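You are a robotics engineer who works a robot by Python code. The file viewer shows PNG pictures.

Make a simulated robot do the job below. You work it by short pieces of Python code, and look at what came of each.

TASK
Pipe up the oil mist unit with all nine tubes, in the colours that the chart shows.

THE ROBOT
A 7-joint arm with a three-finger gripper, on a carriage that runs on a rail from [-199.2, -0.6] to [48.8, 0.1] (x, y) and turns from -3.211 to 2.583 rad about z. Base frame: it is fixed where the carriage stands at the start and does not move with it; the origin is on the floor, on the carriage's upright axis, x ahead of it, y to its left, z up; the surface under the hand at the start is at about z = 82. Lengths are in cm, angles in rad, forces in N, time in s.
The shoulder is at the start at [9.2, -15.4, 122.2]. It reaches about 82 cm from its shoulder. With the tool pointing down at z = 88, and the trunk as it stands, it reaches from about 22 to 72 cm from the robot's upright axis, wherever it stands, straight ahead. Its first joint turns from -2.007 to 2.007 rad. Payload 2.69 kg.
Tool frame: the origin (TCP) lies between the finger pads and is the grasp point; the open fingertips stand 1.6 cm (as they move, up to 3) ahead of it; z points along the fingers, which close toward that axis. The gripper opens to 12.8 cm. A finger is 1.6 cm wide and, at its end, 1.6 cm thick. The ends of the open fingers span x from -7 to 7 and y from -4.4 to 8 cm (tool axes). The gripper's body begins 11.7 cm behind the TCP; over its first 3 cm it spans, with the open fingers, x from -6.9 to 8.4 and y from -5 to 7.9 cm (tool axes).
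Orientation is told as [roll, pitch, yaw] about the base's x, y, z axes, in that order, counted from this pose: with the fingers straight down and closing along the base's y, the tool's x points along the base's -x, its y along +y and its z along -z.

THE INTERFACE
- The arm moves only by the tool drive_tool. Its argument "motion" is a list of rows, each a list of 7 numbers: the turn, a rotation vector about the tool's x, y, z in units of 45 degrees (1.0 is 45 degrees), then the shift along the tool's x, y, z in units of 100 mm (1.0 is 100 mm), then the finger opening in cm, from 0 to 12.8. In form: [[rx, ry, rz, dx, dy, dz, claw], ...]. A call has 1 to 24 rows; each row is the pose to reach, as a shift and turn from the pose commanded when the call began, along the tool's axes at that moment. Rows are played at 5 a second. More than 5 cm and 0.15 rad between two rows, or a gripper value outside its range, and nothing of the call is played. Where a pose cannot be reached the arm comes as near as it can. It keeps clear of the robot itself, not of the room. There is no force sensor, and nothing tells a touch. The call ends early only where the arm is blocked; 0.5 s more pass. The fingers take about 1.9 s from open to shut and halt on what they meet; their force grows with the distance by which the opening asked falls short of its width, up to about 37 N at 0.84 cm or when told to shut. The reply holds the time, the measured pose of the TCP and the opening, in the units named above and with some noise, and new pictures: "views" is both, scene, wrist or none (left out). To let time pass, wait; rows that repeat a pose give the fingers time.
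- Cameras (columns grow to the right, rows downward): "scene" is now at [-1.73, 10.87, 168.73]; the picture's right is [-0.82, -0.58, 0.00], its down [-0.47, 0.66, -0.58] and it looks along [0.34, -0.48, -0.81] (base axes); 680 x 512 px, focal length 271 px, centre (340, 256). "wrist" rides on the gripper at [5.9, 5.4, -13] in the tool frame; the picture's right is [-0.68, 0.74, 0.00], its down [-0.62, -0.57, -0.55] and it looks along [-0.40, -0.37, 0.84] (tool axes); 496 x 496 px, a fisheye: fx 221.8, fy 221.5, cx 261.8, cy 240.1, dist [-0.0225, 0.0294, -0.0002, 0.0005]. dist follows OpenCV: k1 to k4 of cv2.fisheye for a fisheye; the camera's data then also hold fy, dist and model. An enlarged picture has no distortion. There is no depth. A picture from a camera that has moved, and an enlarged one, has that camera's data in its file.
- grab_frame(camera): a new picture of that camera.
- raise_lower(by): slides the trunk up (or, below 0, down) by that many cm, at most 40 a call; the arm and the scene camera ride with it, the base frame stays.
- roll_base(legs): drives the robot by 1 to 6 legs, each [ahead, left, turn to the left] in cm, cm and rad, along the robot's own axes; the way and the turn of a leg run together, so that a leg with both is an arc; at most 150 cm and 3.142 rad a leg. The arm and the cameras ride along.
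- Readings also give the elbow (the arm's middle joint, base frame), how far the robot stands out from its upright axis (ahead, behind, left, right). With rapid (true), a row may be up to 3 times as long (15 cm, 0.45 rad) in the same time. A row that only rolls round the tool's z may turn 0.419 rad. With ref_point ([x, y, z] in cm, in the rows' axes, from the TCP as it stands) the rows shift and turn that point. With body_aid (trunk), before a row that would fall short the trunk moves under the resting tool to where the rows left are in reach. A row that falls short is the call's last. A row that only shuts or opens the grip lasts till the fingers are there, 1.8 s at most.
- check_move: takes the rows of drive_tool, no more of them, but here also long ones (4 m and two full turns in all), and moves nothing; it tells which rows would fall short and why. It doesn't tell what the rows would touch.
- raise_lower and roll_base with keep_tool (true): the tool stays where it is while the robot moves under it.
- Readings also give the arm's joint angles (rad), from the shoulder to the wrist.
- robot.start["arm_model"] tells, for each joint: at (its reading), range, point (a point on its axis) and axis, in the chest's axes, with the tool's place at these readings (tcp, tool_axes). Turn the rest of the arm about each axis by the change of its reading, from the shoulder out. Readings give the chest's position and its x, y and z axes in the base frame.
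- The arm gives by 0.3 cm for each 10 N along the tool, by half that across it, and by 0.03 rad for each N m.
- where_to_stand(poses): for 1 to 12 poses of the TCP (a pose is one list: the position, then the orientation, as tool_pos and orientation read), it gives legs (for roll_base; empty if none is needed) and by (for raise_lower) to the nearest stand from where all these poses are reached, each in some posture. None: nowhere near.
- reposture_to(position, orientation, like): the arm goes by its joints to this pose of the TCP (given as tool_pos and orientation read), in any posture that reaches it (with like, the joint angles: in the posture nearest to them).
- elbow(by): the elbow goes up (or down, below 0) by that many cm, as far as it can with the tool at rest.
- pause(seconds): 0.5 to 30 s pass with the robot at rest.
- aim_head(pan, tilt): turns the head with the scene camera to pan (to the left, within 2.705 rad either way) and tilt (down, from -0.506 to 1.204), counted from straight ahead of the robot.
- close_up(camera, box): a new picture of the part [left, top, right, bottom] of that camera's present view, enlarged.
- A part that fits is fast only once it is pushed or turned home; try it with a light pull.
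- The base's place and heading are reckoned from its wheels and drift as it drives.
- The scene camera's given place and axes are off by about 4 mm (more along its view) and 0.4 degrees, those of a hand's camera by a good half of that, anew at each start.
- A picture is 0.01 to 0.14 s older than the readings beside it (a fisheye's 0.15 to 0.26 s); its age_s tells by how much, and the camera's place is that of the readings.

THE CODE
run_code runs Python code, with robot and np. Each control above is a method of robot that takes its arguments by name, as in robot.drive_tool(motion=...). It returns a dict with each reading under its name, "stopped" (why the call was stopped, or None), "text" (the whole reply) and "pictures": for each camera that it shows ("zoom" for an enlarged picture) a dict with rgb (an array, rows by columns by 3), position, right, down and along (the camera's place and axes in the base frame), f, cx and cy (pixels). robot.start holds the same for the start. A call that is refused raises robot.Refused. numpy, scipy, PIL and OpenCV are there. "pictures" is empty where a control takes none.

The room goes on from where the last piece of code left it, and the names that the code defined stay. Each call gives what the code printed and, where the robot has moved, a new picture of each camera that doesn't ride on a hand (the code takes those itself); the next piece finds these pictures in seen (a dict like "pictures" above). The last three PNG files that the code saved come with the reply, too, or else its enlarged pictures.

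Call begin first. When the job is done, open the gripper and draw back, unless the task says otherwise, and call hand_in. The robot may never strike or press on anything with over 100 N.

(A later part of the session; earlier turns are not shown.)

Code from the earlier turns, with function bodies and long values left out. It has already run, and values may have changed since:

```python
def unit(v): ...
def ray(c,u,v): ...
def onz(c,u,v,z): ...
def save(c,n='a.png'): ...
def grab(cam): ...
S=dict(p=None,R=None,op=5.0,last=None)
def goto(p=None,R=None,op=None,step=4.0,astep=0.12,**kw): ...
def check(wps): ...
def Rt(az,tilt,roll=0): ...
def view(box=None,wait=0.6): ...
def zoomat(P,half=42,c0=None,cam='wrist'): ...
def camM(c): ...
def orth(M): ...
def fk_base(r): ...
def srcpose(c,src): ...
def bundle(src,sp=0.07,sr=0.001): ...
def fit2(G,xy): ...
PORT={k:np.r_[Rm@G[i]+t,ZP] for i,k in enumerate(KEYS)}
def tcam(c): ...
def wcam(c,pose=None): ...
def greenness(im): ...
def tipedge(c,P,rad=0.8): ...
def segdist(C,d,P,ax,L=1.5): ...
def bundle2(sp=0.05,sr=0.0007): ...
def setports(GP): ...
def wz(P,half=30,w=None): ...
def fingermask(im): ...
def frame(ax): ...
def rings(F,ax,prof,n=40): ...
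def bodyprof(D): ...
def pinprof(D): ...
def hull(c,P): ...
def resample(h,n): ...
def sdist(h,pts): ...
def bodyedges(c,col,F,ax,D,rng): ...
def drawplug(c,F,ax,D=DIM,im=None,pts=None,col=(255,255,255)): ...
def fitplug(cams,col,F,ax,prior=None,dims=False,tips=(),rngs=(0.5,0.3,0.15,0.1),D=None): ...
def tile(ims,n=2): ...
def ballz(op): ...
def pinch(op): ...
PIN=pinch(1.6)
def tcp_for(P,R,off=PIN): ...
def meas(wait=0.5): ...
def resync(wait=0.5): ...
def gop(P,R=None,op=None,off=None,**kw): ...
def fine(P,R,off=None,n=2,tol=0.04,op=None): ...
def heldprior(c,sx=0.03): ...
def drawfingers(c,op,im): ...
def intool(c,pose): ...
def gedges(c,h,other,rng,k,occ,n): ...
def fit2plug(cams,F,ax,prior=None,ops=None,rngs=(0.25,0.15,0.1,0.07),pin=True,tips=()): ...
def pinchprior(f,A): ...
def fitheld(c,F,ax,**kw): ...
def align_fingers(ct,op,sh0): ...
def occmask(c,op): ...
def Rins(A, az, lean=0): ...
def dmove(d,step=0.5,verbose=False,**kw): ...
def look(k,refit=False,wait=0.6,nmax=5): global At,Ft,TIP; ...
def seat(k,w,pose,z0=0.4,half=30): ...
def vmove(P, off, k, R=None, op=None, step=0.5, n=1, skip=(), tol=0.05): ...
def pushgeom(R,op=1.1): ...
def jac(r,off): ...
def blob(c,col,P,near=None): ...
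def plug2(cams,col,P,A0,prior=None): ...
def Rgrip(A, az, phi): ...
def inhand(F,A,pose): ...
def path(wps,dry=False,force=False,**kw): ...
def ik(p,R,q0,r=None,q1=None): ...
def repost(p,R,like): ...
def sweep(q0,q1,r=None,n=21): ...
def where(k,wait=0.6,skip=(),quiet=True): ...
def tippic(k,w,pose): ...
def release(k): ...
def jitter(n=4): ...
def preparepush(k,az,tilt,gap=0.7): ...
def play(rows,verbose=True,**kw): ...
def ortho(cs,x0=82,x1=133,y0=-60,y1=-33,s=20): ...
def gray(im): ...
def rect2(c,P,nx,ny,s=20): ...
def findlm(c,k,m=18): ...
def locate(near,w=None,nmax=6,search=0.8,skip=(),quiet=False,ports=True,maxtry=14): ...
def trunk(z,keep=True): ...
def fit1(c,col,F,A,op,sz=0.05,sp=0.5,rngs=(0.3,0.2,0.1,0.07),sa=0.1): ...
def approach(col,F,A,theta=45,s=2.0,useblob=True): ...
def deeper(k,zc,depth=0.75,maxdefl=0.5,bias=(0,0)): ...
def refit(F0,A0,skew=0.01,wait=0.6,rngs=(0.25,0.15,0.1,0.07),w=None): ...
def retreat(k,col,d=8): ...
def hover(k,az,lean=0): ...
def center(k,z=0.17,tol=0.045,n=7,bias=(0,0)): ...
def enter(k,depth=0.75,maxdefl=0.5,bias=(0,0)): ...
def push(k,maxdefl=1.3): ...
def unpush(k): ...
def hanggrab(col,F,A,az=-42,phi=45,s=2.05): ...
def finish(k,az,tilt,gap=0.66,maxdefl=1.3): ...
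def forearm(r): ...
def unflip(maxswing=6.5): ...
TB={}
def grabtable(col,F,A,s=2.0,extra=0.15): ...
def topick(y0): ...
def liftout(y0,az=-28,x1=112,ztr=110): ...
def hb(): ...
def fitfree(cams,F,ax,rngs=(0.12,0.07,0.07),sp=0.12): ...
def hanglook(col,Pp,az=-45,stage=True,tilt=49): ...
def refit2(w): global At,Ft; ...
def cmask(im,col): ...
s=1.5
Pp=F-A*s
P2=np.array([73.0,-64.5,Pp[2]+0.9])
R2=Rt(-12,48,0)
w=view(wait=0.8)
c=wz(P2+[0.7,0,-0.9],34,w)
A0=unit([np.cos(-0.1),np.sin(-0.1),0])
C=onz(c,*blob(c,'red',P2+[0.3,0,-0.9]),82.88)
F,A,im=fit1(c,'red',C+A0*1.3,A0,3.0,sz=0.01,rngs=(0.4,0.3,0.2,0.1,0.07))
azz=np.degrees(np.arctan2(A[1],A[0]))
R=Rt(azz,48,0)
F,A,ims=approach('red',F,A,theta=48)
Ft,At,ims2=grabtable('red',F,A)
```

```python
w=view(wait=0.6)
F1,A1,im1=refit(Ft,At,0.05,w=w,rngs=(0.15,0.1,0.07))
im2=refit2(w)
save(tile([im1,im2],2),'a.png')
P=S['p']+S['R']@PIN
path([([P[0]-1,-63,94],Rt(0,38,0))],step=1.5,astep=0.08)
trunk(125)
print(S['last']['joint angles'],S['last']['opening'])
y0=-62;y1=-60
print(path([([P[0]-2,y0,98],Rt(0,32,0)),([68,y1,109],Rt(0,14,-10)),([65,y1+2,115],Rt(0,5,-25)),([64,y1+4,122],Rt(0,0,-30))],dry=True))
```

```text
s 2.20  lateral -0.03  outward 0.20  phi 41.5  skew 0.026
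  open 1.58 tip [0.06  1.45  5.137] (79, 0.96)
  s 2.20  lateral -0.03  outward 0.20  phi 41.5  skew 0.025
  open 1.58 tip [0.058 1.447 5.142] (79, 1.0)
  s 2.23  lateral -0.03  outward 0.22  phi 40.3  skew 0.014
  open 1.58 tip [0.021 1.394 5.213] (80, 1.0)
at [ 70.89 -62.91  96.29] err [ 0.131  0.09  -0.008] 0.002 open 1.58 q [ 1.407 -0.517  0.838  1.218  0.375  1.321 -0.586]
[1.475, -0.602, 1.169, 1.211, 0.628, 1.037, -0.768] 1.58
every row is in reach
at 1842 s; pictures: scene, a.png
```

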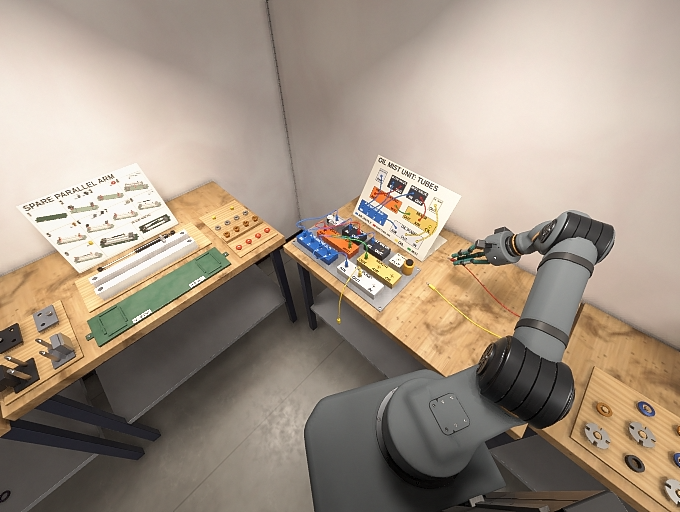

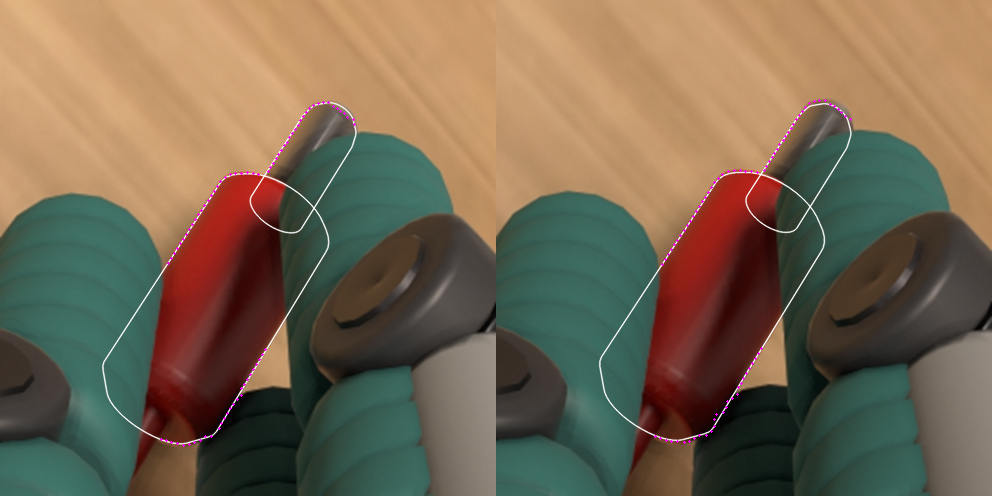

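```python
sc=seen['scene'];d=ray(sc,338.5,321);print(sc['position']+d*(-26.5-sc['position'][1])/d[1])
path([([P[0]-2,y0,98],Rt(0,32,0)),([68,y1,109],Rt(0,14,-10)),([65,y1+2,115],Rt(0,5,-25))],step=1.8,astep=0.08,verbose=False)
path([([64,y1+4,122],Rt(0,0,-30))],step=0.6,astep=0.08,verbose=False)
r=robot.pause(seconds=1.0);S['last']=r;sc=grab('scene');z1=zoomat([66,-56,98],130,sc,'scene');save(z1,'a.png')
print(S['last']['joint angles'],S['last']['chest position'])
az=-38;x1=86
wps=[([66,-48,124],Rt(10,0,-10)),([72,-38,124],Rt(45,0,0)),([81,-26,123],Rt(75,0,0)),([86,-20,120],Rt(az,0,180)),([x1+1,-20,117],Rt(az,20,180))]
print(path(wps,step=1.5,astep=0.09,dry=True))
```

```text
[ 95.751 -26.5    67.093]
[1.14, -0.459, 0.471, 1.098, -0.621, 1.918, -0.794] [48.3, 0.14, 124.76]
every row is in reach
at 1852 s; pictures: scene, a.png
```

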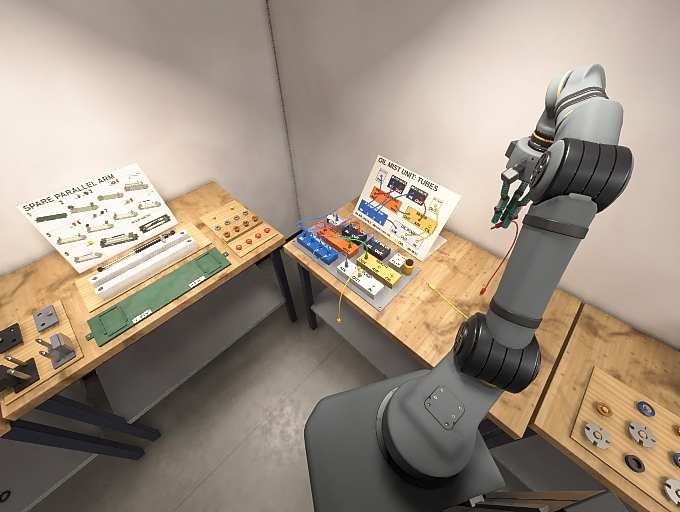

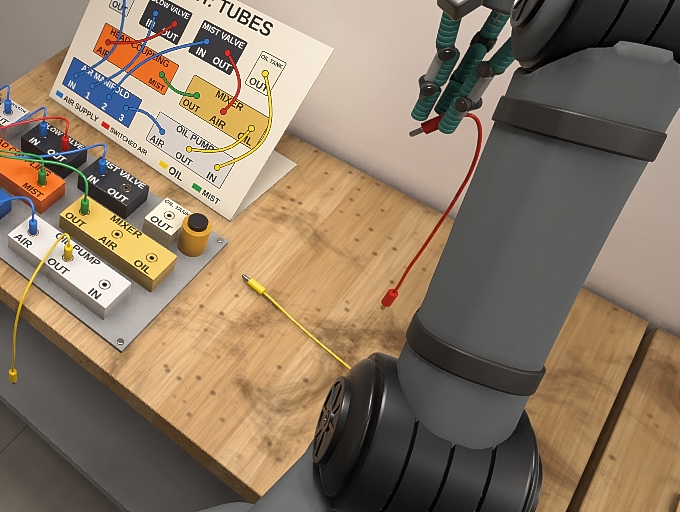

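```python
path(wps,step=1.5,astep=0.09,verbose=False)
print(S['last']['joint angles'],S['last']['chest position'])
trunk(108,keep=False)
R=Rins(At,az)
path([([87,-23,97],R)],step=1.5,astep=0.06)
w=view(wait=1.0);save(w,'a.png')
sc=grab('scene');z1=zoomat([92,-28,82],110,sc,'scene');save(z1,'b.png')
k='xAIR'
wps=[([86,-32,96],R),([87,-40,96],R),([91,-45,95],R),(PORT[k]+[-0.7,0.3,7.5],R)]
print(path(wps+[(PORT[k]+[0,0,3],R)],step=1.2,dry=True))
```

```text
[0.724, -1.496, -0.152, 2.239, -0.621, 1.011, -0.752] [48.25, 0.11, 124.98]
at [ 85.3  -21.72  98.28] err [-0.041  0.006  0.05 ] 0.006 open 1.58 q [ 1.182 -2.103  0.049  2.475 -1.47   0.717  0.384]
every row is in reach
at 1872 s; pictures: scene, a.png, b.png
```

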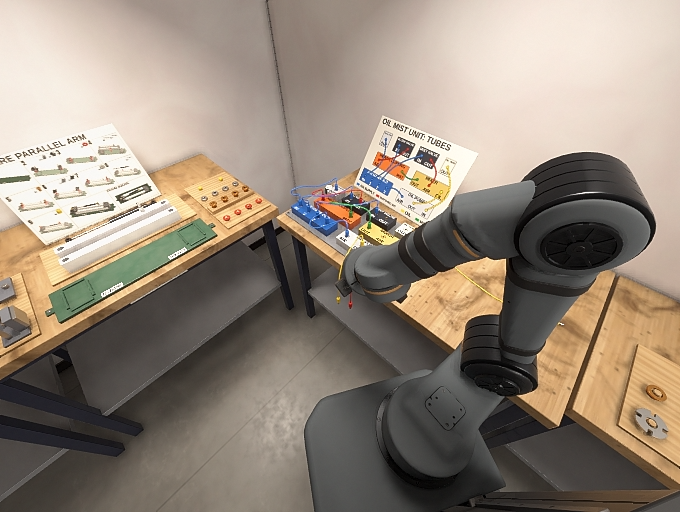

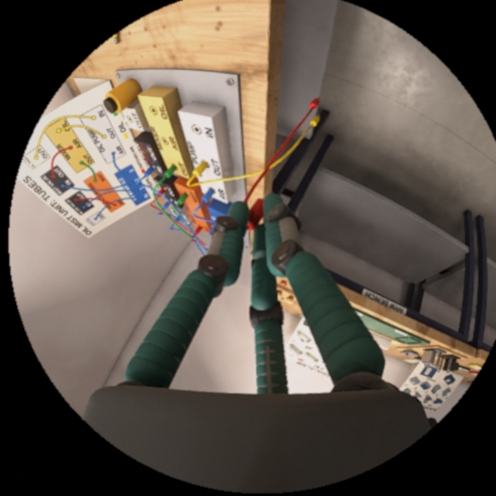

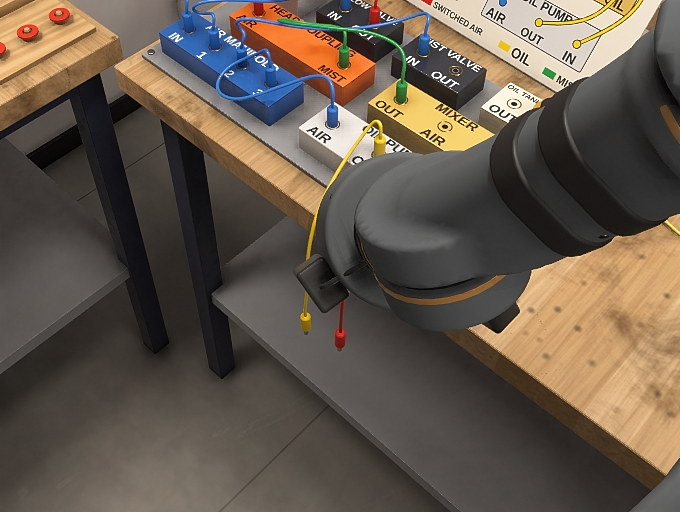

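```python
path(wps,step=1.2)
w=view(wait=1.5);save(w,'b.png')
im=refit2(w)
e,ims0=hover(k,az)
save(tile([im]+ims0,3),'a.png')
```

```text
at [ 91.48 -45.06  95.05] err [-0.185 -0.176 -0.059] 0.004 open 1.58 q [ 1.333 -1.368  0.436  2.032 -1.902  0.105  0.407]
  s 2.16  lateral -0.03  outward 0.24  phi 45.1  skew 0.020
  open 1.58 tip [0.038 1.567 4.99 ] (78, 1.0)
  s 2.20  lateral -0.03  outward 0.25  phi 44.0  skew 0.009
  open 1.58 tip [0.001 1.536 5.072] (74, 1.0)
locate [('xAIR', 0.7), ('MIXER', 0.6), ('xA', 0.5), ('xOIL', 0.3), ('tank', 0.2), ('PUMP', 0.4)] dp [ 0.028 -0.068 -0.022] dr [ 1.61  -0.196  0.51 ]
locate [('xAIR', 1.2), ('MIXER', 0.7), ('xA', 1.0), ('xOIL', 0.4), ('tank', 0.3), ('PUMP', 0.5)] dp [ 0.093  0.009 -0.015] dr [ 1.896 -0.066  3.158]
tip rel port [-0.012  0.061  0.654] axis [-0.     0.003 -1.   ] q [ 1.803 -1.848  0.71   1.728 -2.087  0.141  0.576]
at 1890 s; pictures: scene, b.png, a.png
```

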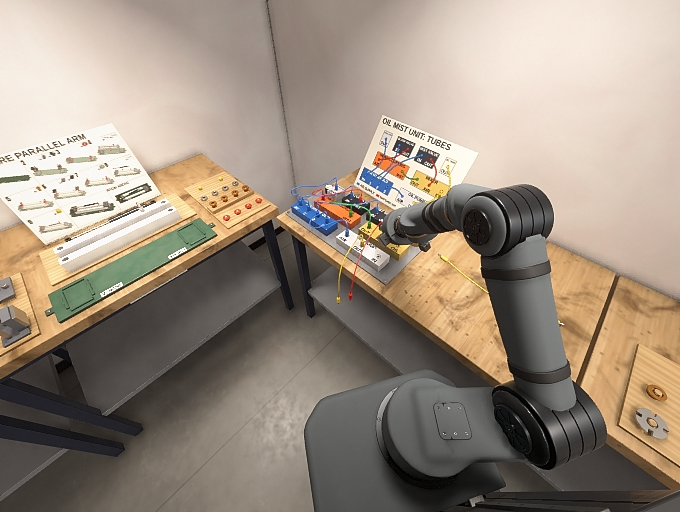

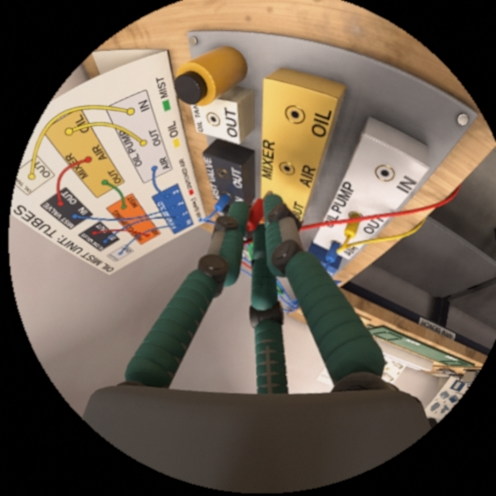

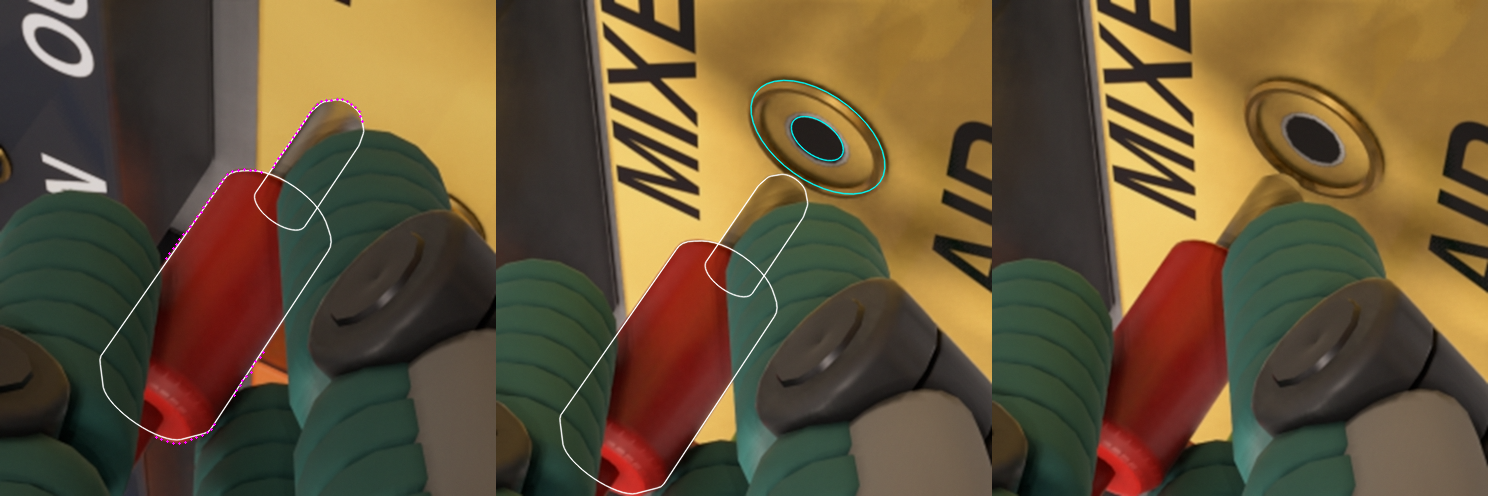

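```python
ok,e,ims=enter('xAIR',0.76,bias=hb())
print(ok,e)
if ok and e[2]<-0.6: ims=ims[2:]+finish('xAIR',az,40)
save(tile(ims,3),'a.png')
```

```text
c [0.088 0.017 0.652]
 c [0.073 0.023 0.179]
 c [0.071 0.024 0.181]
 c [-0.068  0.023  0.166]
 c [0.076 0.019 0.159]
 c [0.002 0.012 0.148]
tip [ 0.006  0.027 -0.249] defl -0.03 1.58
tip [ 0.001  0.028 -0.375] defl 0.07 1.58
tip [ 0.042 -0.002 -0.484] defl 0.18 1.58
tip [-0.006  0.019 -0.762] defl 0.12 1.58
True [-0.006  0.019 -0.762]
locate [('MIXER', 0.5), ('xA', 0.9), ('xOIL', 0.1), ('tank', 0.4), ('PUMP', 0.5), ('pIN', 0.5)] dp [ 0.102 -0.076  0.08 ] dr [ 0.125 -3.783  1.127]
pinch [-0.024  0.007  4.402] 1.11 [ 1.484 -1.541  0.595  1.894 -1.951  0.136  0.442]
seat xAIR [-0.007 -0.007  0.603] [-0.007  0.014 -1.   ] (70, 1.0)
pinch [-0.013 -0.056  3.845] defl 0.09 gap~0.66 1.11
pinch [-0.114  0.008  3.77 ] defl 0.28 gap~0.59 1.11
pinch [0.016 0.005 3.674] defl 0.45 gap~0.54 1.17
pinch [-0.025 -0.008  3.563] defl 0.61 gap~0.43 1.17
pinch [-0.055  0.03   3.507] defl 0.73 gap~0.39 1.18
pinch [-0.02   0.027  3.171] defl 0.56 gap~0.05 1.18
pinch [-0.075  0.039  3.087] defl 0.65 gap~-0.04 1.18
pinch [-0.067  0.027  3.08 ] defl 0.81 gap~-0.04 1.18
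HOME
locate [('MIXER', 0.9), ('xOIL', 0.2), ('tank', 0.3), ('PUMP', 0.7), ('pIN', 0.3), ('vOUT', 0.6)] dp [ 0.106 -0.127  0.032] dr [1.426 0.26  1.12 ]
seat xAIR [-0.003  0.002  0.039] [-0.008 -0.006 -1.   ] (82, 0.89)
at 1951 s; pictures: scene, a.png
```

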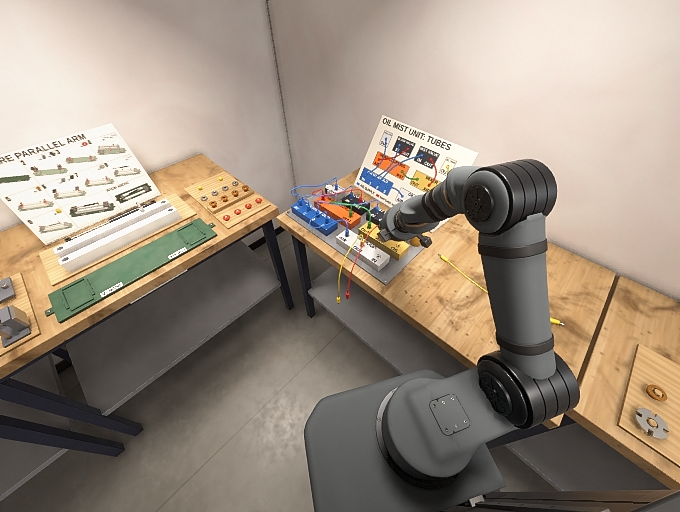

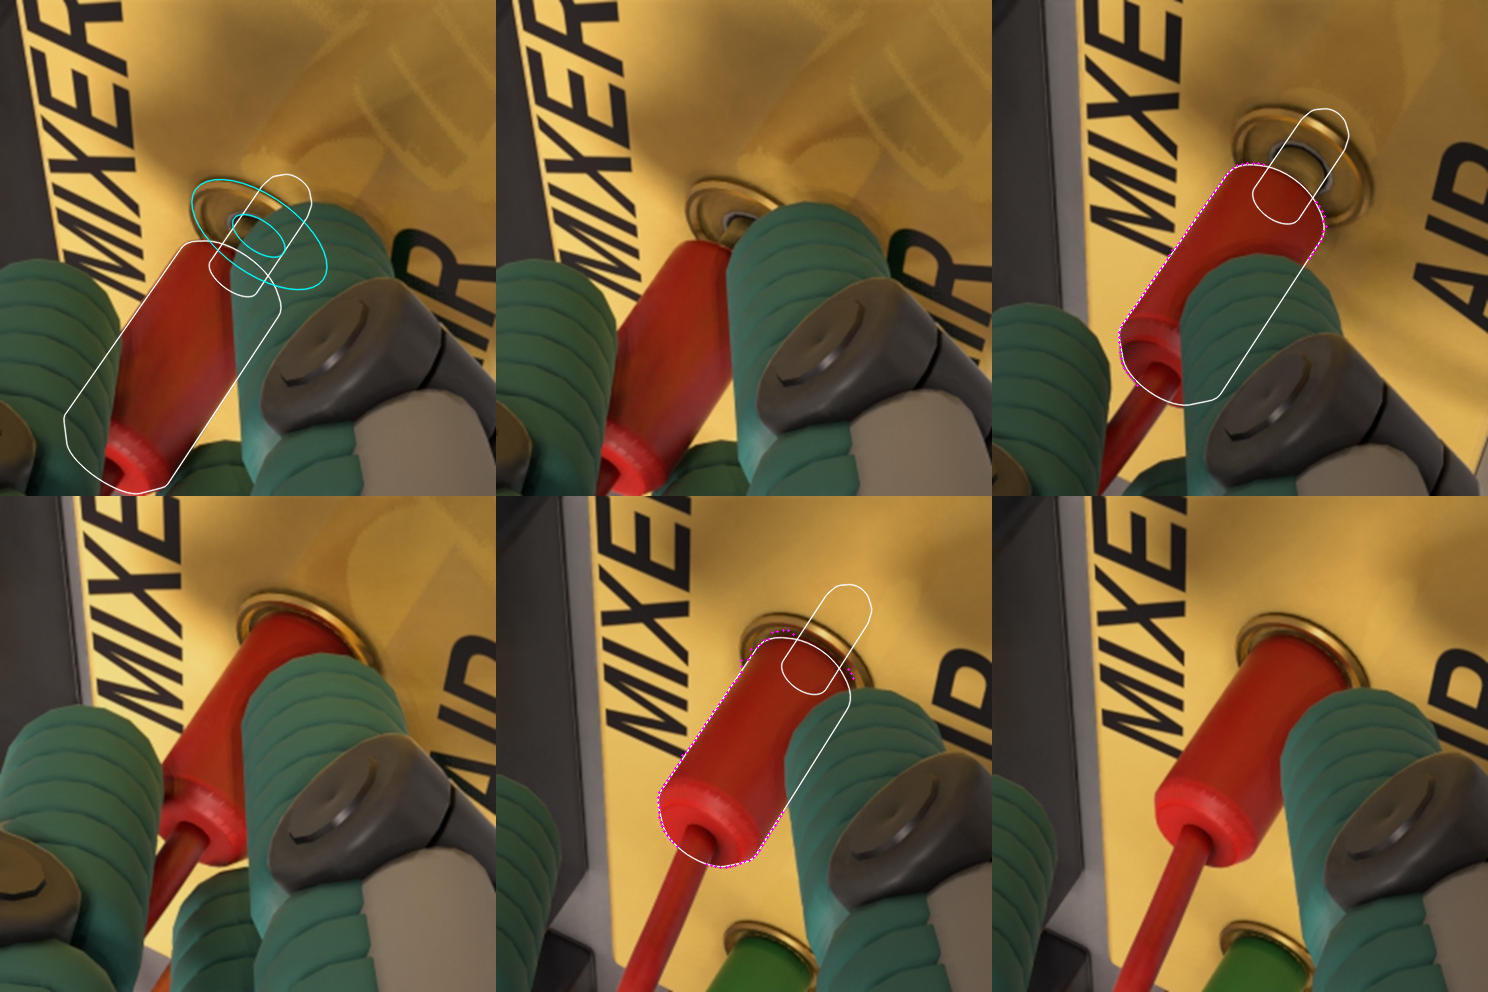

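```python
retreat('xAIR','red',9)
sc=grab('scene');z1=zoomat([92,-27,72],40,sc,'scene');save(z1,'a.png')
u=blob(z1,'red',np.array([91,-26.5,72.]));d=ray(z1,*u);Pp=z1['position']+d*(-26.5-z1['position'][1])/d[1];print(Pp)
for azz in (-45,-60,-75,-90):
    R=Rt(azz,49,180);R2=Rt(azz,40,180)
    wps=[([86,-32,103],Rt(-40,42,180)),([Pp[0]-13*np.cos(np.radians(azz))/0.707,-19,96],Rt(azz*0.7-5,46,180)),(Pp-R[:,2]*13+[0,0,4],R),(Pp-R[:,2]*9,R),(Pp-R2[:,2]*4,R2),(Pp,R2)]
    print(azz,path(wps,step=2,dry=True))
```

```text
[ 91.899 -26.5    73.472]
-45 would fall short: row 6, 7, 8, 9, 10, 11, 12 (row 6: joint 2, 4 at its end (1 is at the shoulder); short by 0.9 cm and 0.0 rad; another posture of the arm reaches the last pose; with body_aid the robot looks for a place from which the rows are in reach)
-60 every row is in reach
-75 every row is in reach
-90 every row is in reach
at 1954 s; pictures: scene, a.png
```

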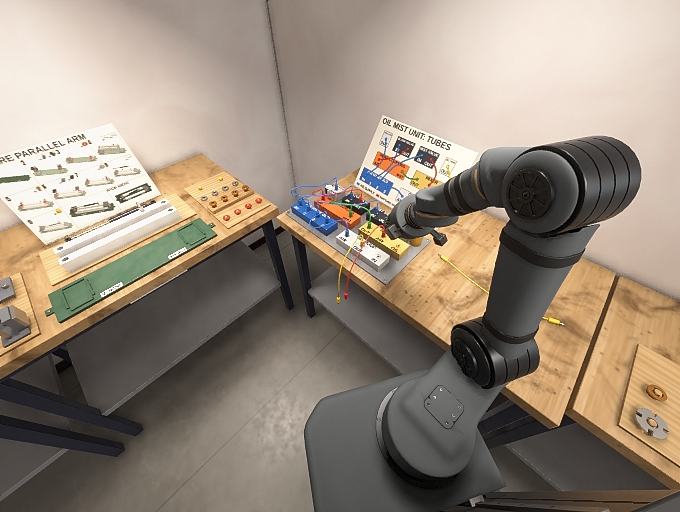

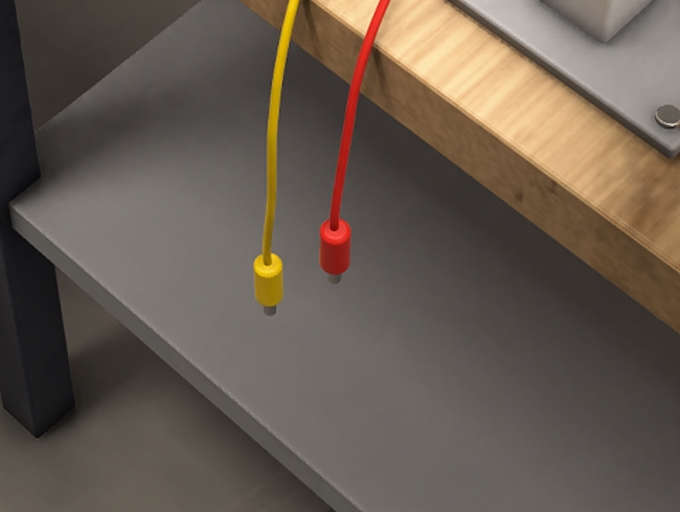

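```python
path([([86,-32,103],Rt(-40,42,180))],step=2,verbose=False)
F,A,ims=hanglook('red',Pp,az=-65)
print(S['last']['joint angles'])
save(tile(ims,2),'a.png')
```

```text
at [ 88.15 -18.23  80.47] err [0.074 0.071 0.194] 0.003 open 4.47 q [ 0.784 -2.046  0.939  2.182 -1.543  1.004  1.278]
plug F [ 93.245 -26.654  70.028] A [-0.016  0.014 -1.   ] (312, 0.99) [0.14 0.14]
free fit F [ 93.028 -26.249  70.308] A [ 0.008 -0.016 -1.   ] dl [-0.072  0.246  0.137] 306 1.0
[0.689, -1.869, 1.007, 2.012, -1.553, 1.03, 1.143]
at 1970 s; pictures: scene, c.png, a.png
```

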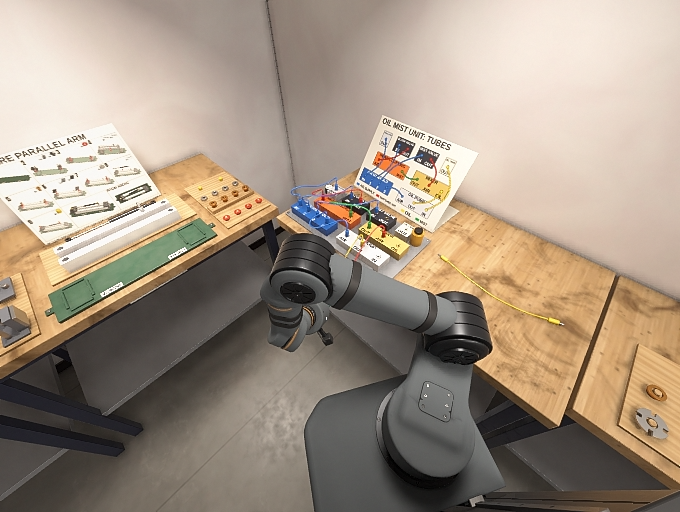

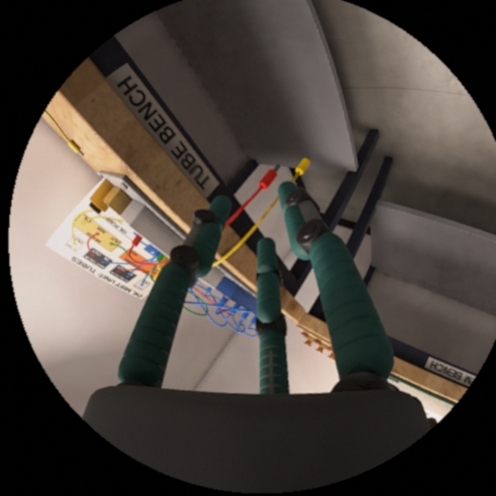

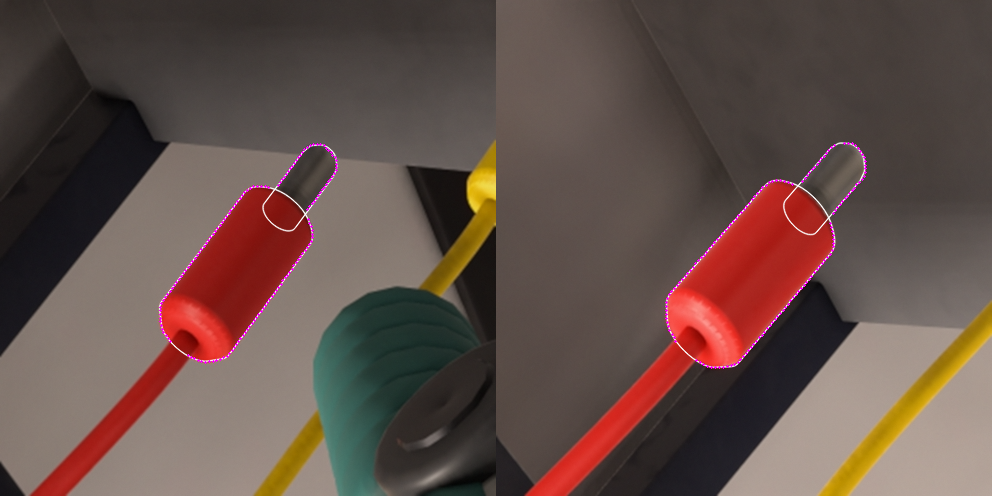

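```python
Ft,At,ims=hanggrab('red',F,A,-60,39)
print(S['last']['joint angles'],S['last']['opening'])
save(tile(ims,2),'a.png')
```

```text
fit [ 93.142 -26.584  70.073] d [ 0.114 -0.334 -0.236] (144, 0.99)
  s 3.53  lateral 0.04  outward 2.53  phi 39.6  skew -0.006
fit [ 93.114 -26.677  70.097] d [-0.028 -0.094  0.025] (151, 0.99)
  s 2.11  lateral 0.03  outward 0.47  phi 39.2  skew -0.013
fit [ 93.046 -26.736  70.008] d [-0.068 -0.058 -0.089] (90, 0.99)
  s 2.02  lateral -0.02  outward -0.07  phi 39.0  skew -0.009
  s 2.11  lateral -0.03  outward 0.01  phi 39.5  skew -0.003
  open 1.58 tip [-0.042  1.439  5.026] (73, 0.99)
[1.026, -1.88, 1.093, 2.023, -1.965, 0.803, 1.321] 1.58
at 1991 s; pictures: scene, a.png
```

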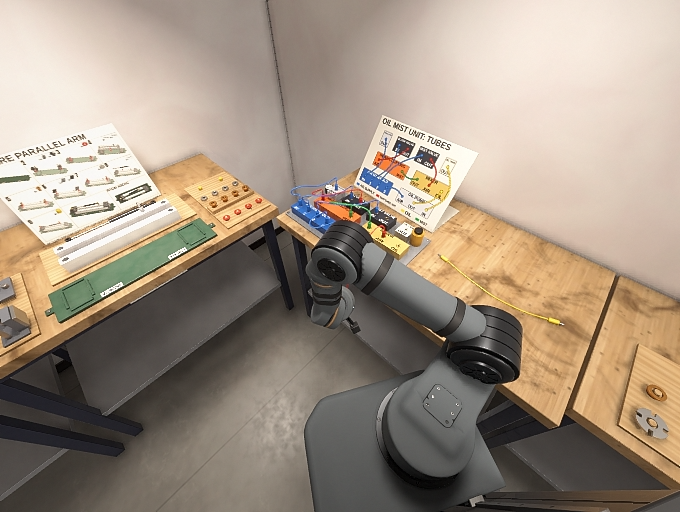

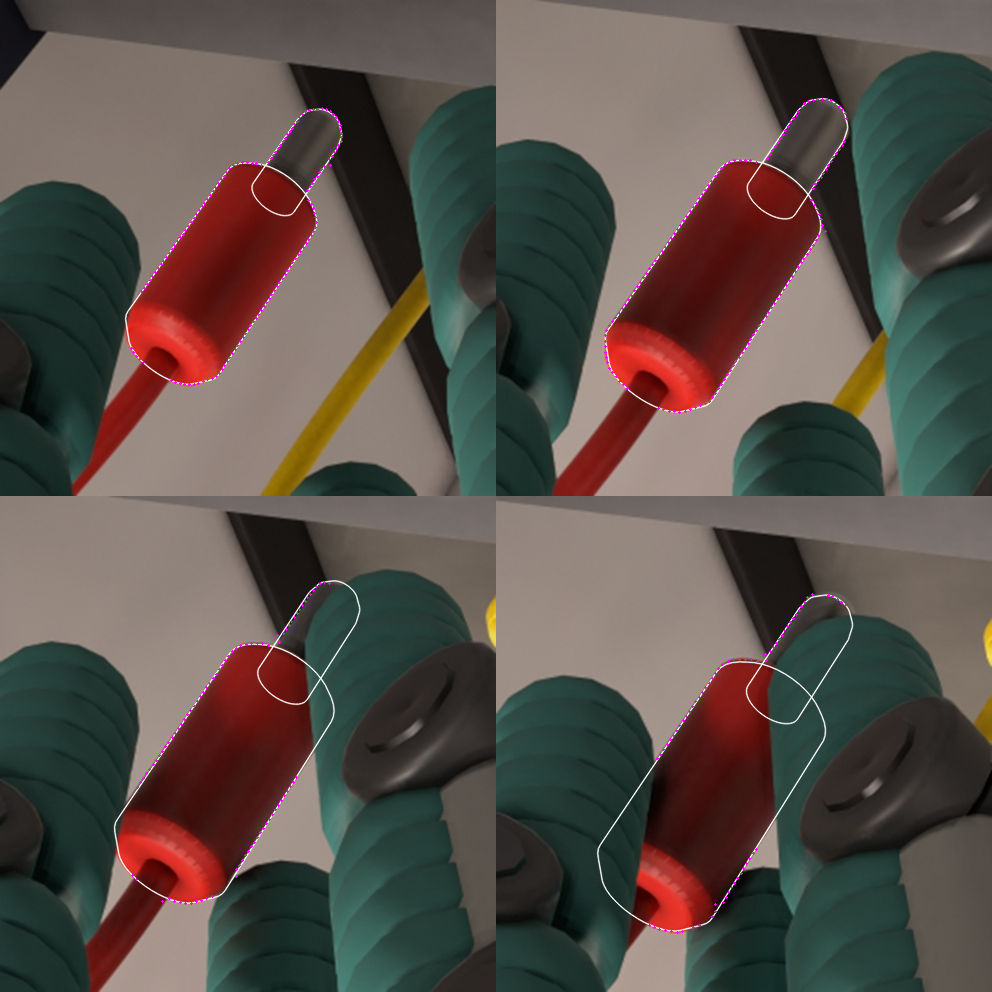

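```python
k='vOUT';az=-27
R=Rins(At,az)
wps=[([91,-22.5,77],Rins(At,-60)),([90,-22.5,94],Rins(At,-55)),([90,-31,106],Rins(At,-42)),([91,-42,110],Rins(At,-32)),([95,-52,104],R),(PORT[k]+[-0.3,0.2,8],R)]
print(path(wps+[(PORT[k]+[0,0,3],R)],step=1.5,dry=True))
path(wps[:4],step=1.3,astep=0.06)
w=view(wait=1.0);save(w,'b.png')
sc=grab('scene');z1=zoomat([94,-42,92],70,sc,'scene');save(z1,'a.png')
```

```text
every row is in reach
at [ 89.78 -40.72 111.31] err [0.538 0.177 0.052] 0.006 open 1.51 q [ 1.22  -1.281  0.023  1.874 -0.25   0.644 -1.618]
at 2005 s; pictures: scene, b.png, a.png
```

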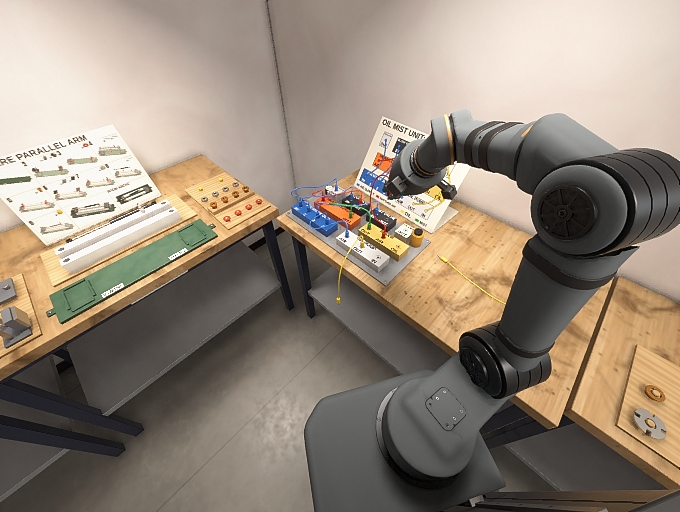

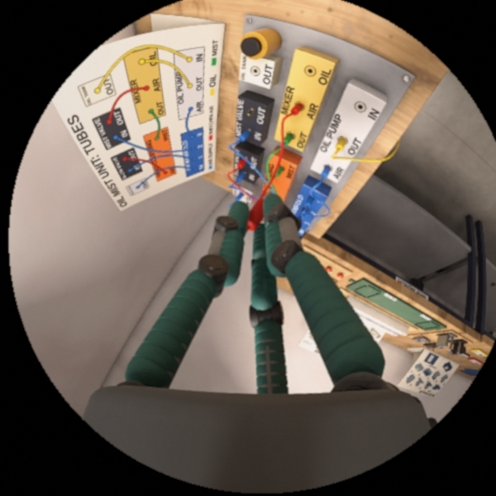

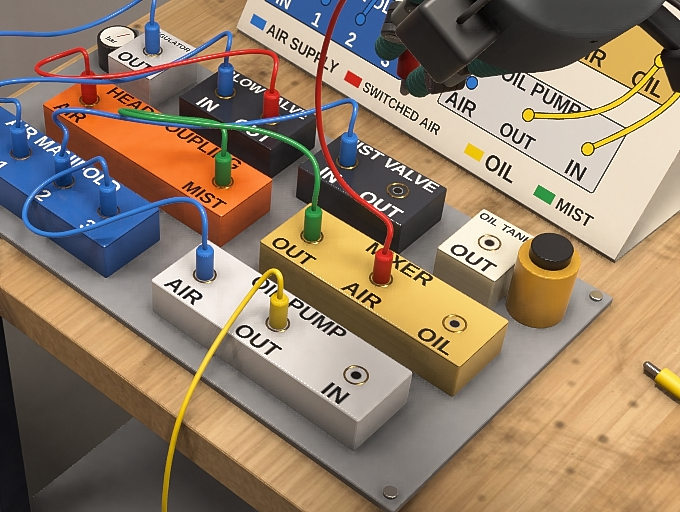

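```python
path(wps[4:],step=1.2,astep=0.06)
w=view(wait=1.2);save(w,'b.png')
im=refit2(w)
e,ims0=hover(k,az)
save(tile([im]+ims0,3),'a.png')
```

```text
at [ 97.34 -53.49  95.65] err [0.426 0.301 0.014] 0.006 open 1.51 q [ 1.316 -1.166  0.714  1.471  0.393  0.361 -2.307]
  s 2.11  lateral -0.03  outward 0.02  phi 41.6  skew 0.011
  open 1.51 tip [0.008 1.526 4.94 ] (75, 0.95)
  s 2.12  lateral -0.03  outward 0.03  phi 40.2  skew 0.001
  open 1.51 tip [-0.029  1.467  5.014] (72, 0.97)
locate [('vOUT', 0.8), ('VALv', 0.8), ('vO', 0.9), ('vI', 0.3), ('tank', 0.1), ('MISTv', 0.3)] dp [ 0.139 -0.121  0.136] dr [ 0.13  -0.398  1.306]
locate [('VALv', 0.6), ('vO', 0.2), ('tank', 2.2), ('MIXER', 0.3), ('TANK', 2.1), ('tO', 1.3)] dp [ 0.132 -0.112  0.179] dr [ 0.978 -0.346  0.811]
tip rel port [-0.122 -0.092  0.571] axis [-0.001  0.001 -1.   ] q [ 1.433 -1.283  0.841  1.408  0.546  0.288 -2.419]
at 2023 s; pictures: scene, b.png, a.png
```

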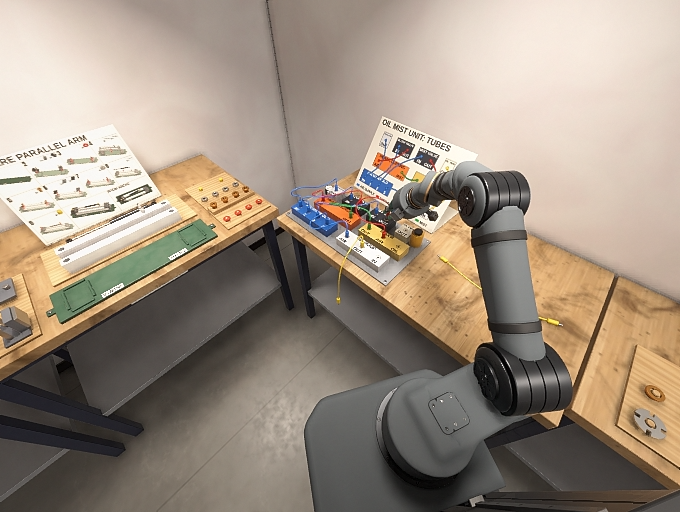

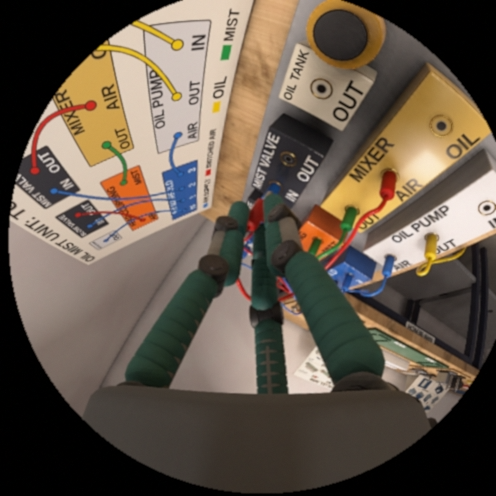

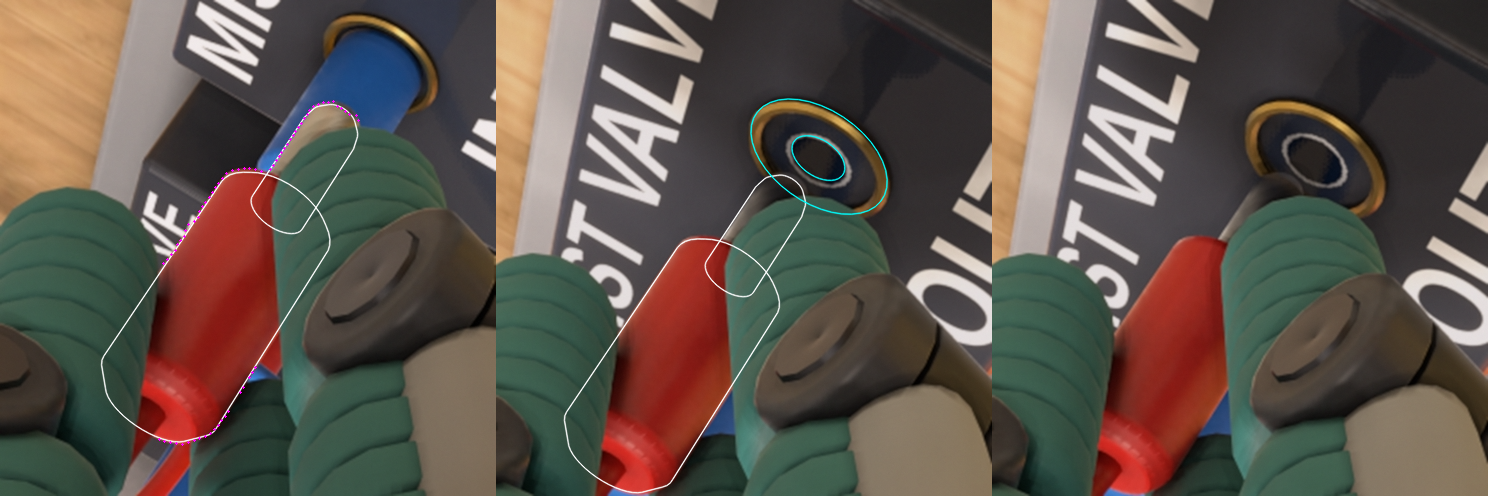

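```python
ok,e,ims=enter('vOUT',0.76,bias=hb())
print(ok,e)
if ok and e[2]<-0.6: ims=ims[2:]+finish('vOUT',az,38)
save(tile(ims,3),'a.png')
```

```text
c [-0.024 -0.113  0.569]
 c [ 0.073 -0.028  0.224]
 c [ 0.069 -0.033  0.121]
 c [ 0.069 -0.033  0.121]
locate [('VALv', 0.9), ('tank', 3.6), ('MIXER', 0.5), ('TANK', 1.8), ('tO', 1.6), ('xA', 0.3)] dp [ 0.084 -0.074  0.207] dr [ 1.415 -0.817  0.645]
 c [-0.071 -0.032  0.208]
 c [-0.003 -0.107  0.105]
 c [-0.001  0.033  0.201]
tip [ 0.018  0.02  -0.221] defl -0.00 1.51
locate [('VALv', 0.8), ('tank', 3.1), ('MIXER', 0.4), ('TANK', 1.9), ('tO', 1.4), ('xA', 0.2)] dp [ 0.178 -0.084  0.166] dr [ 0.692 -0.391  2.362]
tip [-0.013  0.057 -0.322] defl 0.12 1.51
tip [-0.013  0.053 -0.386] defl 0.27 1.51
tip [-0.022  0.053 -0.677] defl 0.20 1.51
tip [-0.05   0.067 -0.724] defl 0.38 1.51
True [-0.05   0.067 -0.724]
locate [('VALv', 0.4), ('vO', 0.1), ('tank', 1.8), ('MIXER', 0.6), ('TANK', 1.8), ('tO', 1.1)] dp [ 0.039 -0.143  0.08 ] dr [ 2.039  0.423 -0.424]
pinch [ 0.003 -0.053  4.37 ] 1.04 [ 1.319 -1.168  0.799  1.443  0.419  0.325 -2.321]
seat vOUT [-0.005  0.004  0.579] [-0.009  0.014 -1.   ] (70, 0.99)
pinch [-0.066  0.031  3.921] defl 0.16 gap~0.67 1.04
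pinch [-0.127 -0.027  3.875] defl 0.38 gap~0.63 1.04
pinch [-0.098 -0.027  3.775] defl 0.55 gap~0.57 1.09
pinch [-0.073 -0.045  3.71 ] defl 0.66 gap~0.51 1.09
pinch [-0.048 -0.054  3.684] defl 0.80 gap~0.48 1.09
pinch [-0.072  0.026  3.32 ] defl 0.61 gap~0.12 1.09
pinch [-0.049  0.034  3.226] defl 0.69 gap~0.02 1.09
pinch [-0.047  0.041  3.216] defl 0.85 gap~0.01 1.09
HOME
locate [('VALv', 0.5), ('tank', 2.0), ('MISTv', 0.1), ('MIXER', 0.1), ('TANK', 2.0), ('tO', 1.2)] dp [ 0.074 -0.054  0.085] dr [ 0.07  -0.739  2.481]
seat vOUT [-0.009 -0.008  0.051] [-0.008 -0.004 -1.   ] (86, 0.91)
at 2090 s; pictures: scene, a.png
```

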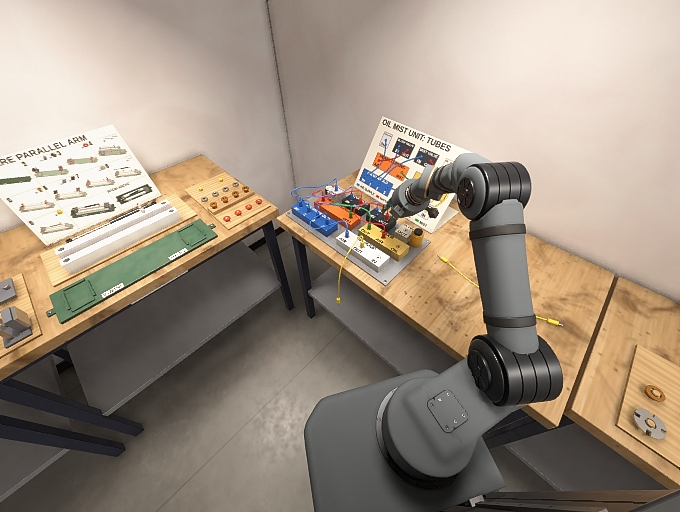

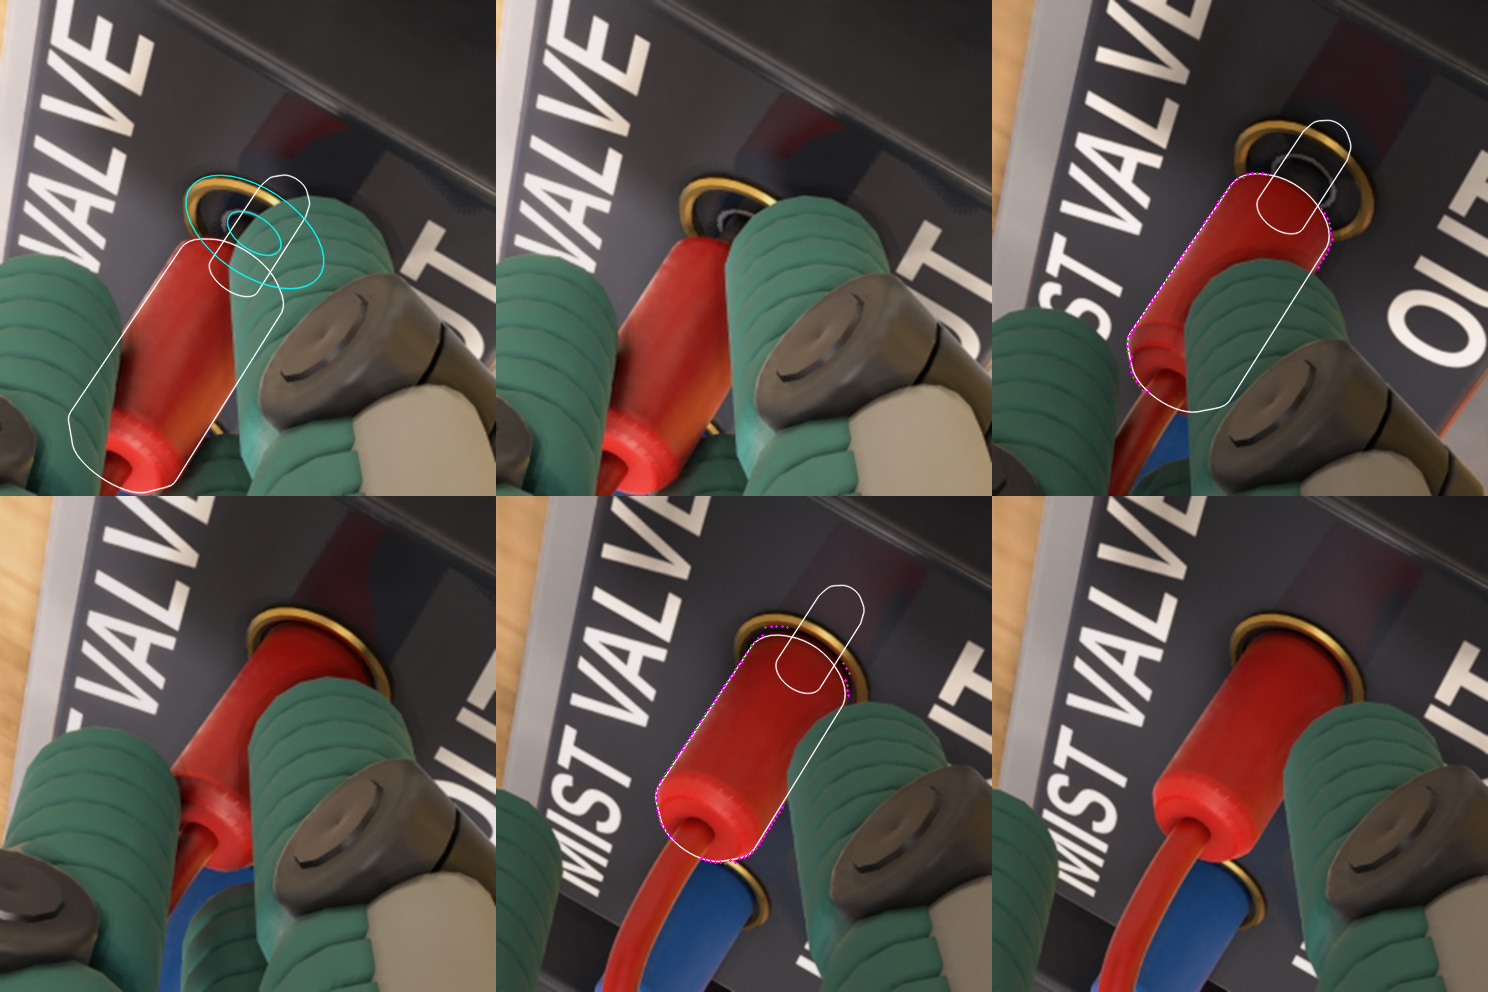

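```python
retreat('vOUT','red',9)
path([([88,-44,105],Rt(-32,28,180))],step=3)
S['op']=3.6
try:
    topick(-56)
except Exception as ex: print(ex)
print(S['last']['joint angles'])
w=view(wait=1.0);save(w,'b.png')
sc=grab('scene');z1=zoomat([98,-46,88],60,sc,'scene');save(z1,'a.png')
```

```text
at [ 86.26 -42.95 106.72] err [-0.229  0.106  0.073] 0.012 open 2.94 q [ 1.239 -1.176  0.14   1.796 -0.175  0.824 -1.869]
[1.585, -0.89, 0.927, 1.56, 0.614, 0.77, -0.527]
at 2106 s; pictures: scene, b.png, a.png
```

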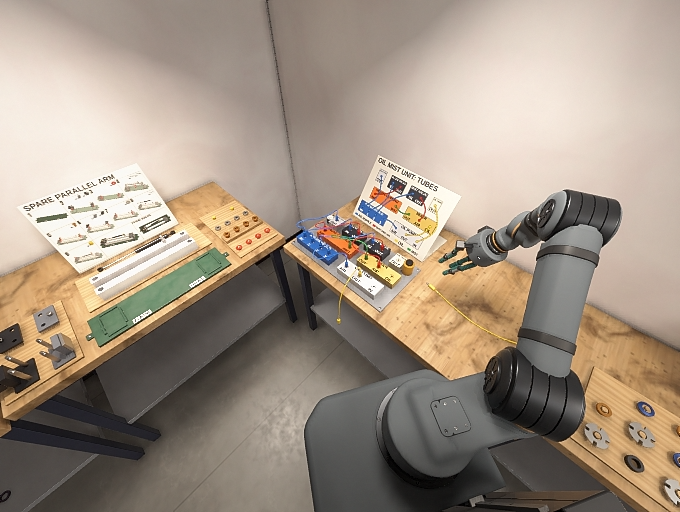

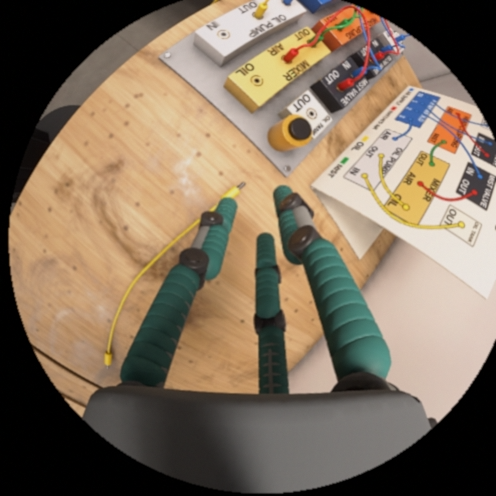

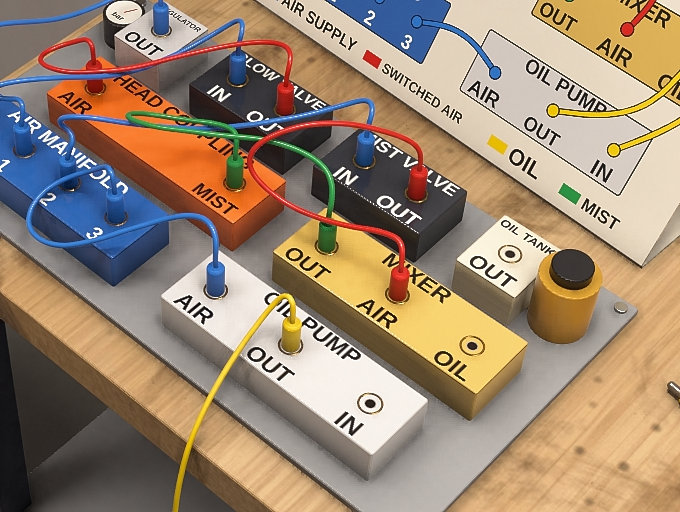

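```python
F,A,ims=approach('yellow',TB['y2F'],TB['y2A'],theta=48)
Ft,At,ims2=grabtable('yellow',F,A)
print(S['last']['joint angles'])
save(tile(ims+ims2,2),'a.png')
```

```text
fit [ 75.275 -55.629  82.875] [ 0.988 -0.155  0.004] d [-0.213  0.099  0.   ] (156, 0.99)
fine err [0.029 0.021 0.01 ] 0.0063
fit [ 75.353 -55.576  82.924] [ 0.989 -0.15   0.002] d [0.078 0.053 0.05 ] (126, 0.99)
  s 2.07  lateral 0.07  outward 0.49  phi 41.9  skew 0.003
fk-cmd [0.045 0.015 0.142]
fit [ 75.395 -55.578  82.94 ] [ 0.988 -0.155  0.002] d [ 0.041 -0.002  0.016] (90, 1.0)
  s 2.00  lateral -0.01  outward 0.15  phi 41.8  skew -0.002
  s 2.11  lateral -0.03  outward 0.25  phi 42.8  skew -0.001
  open 1.55 tip [-0.039  1.415  5.054] (77, 0.96)
[1.724, -0.923, 1.356, 1.55, 1.491, 0.909, -1.503]
at 2123 s; pictures: scene, a.png
```

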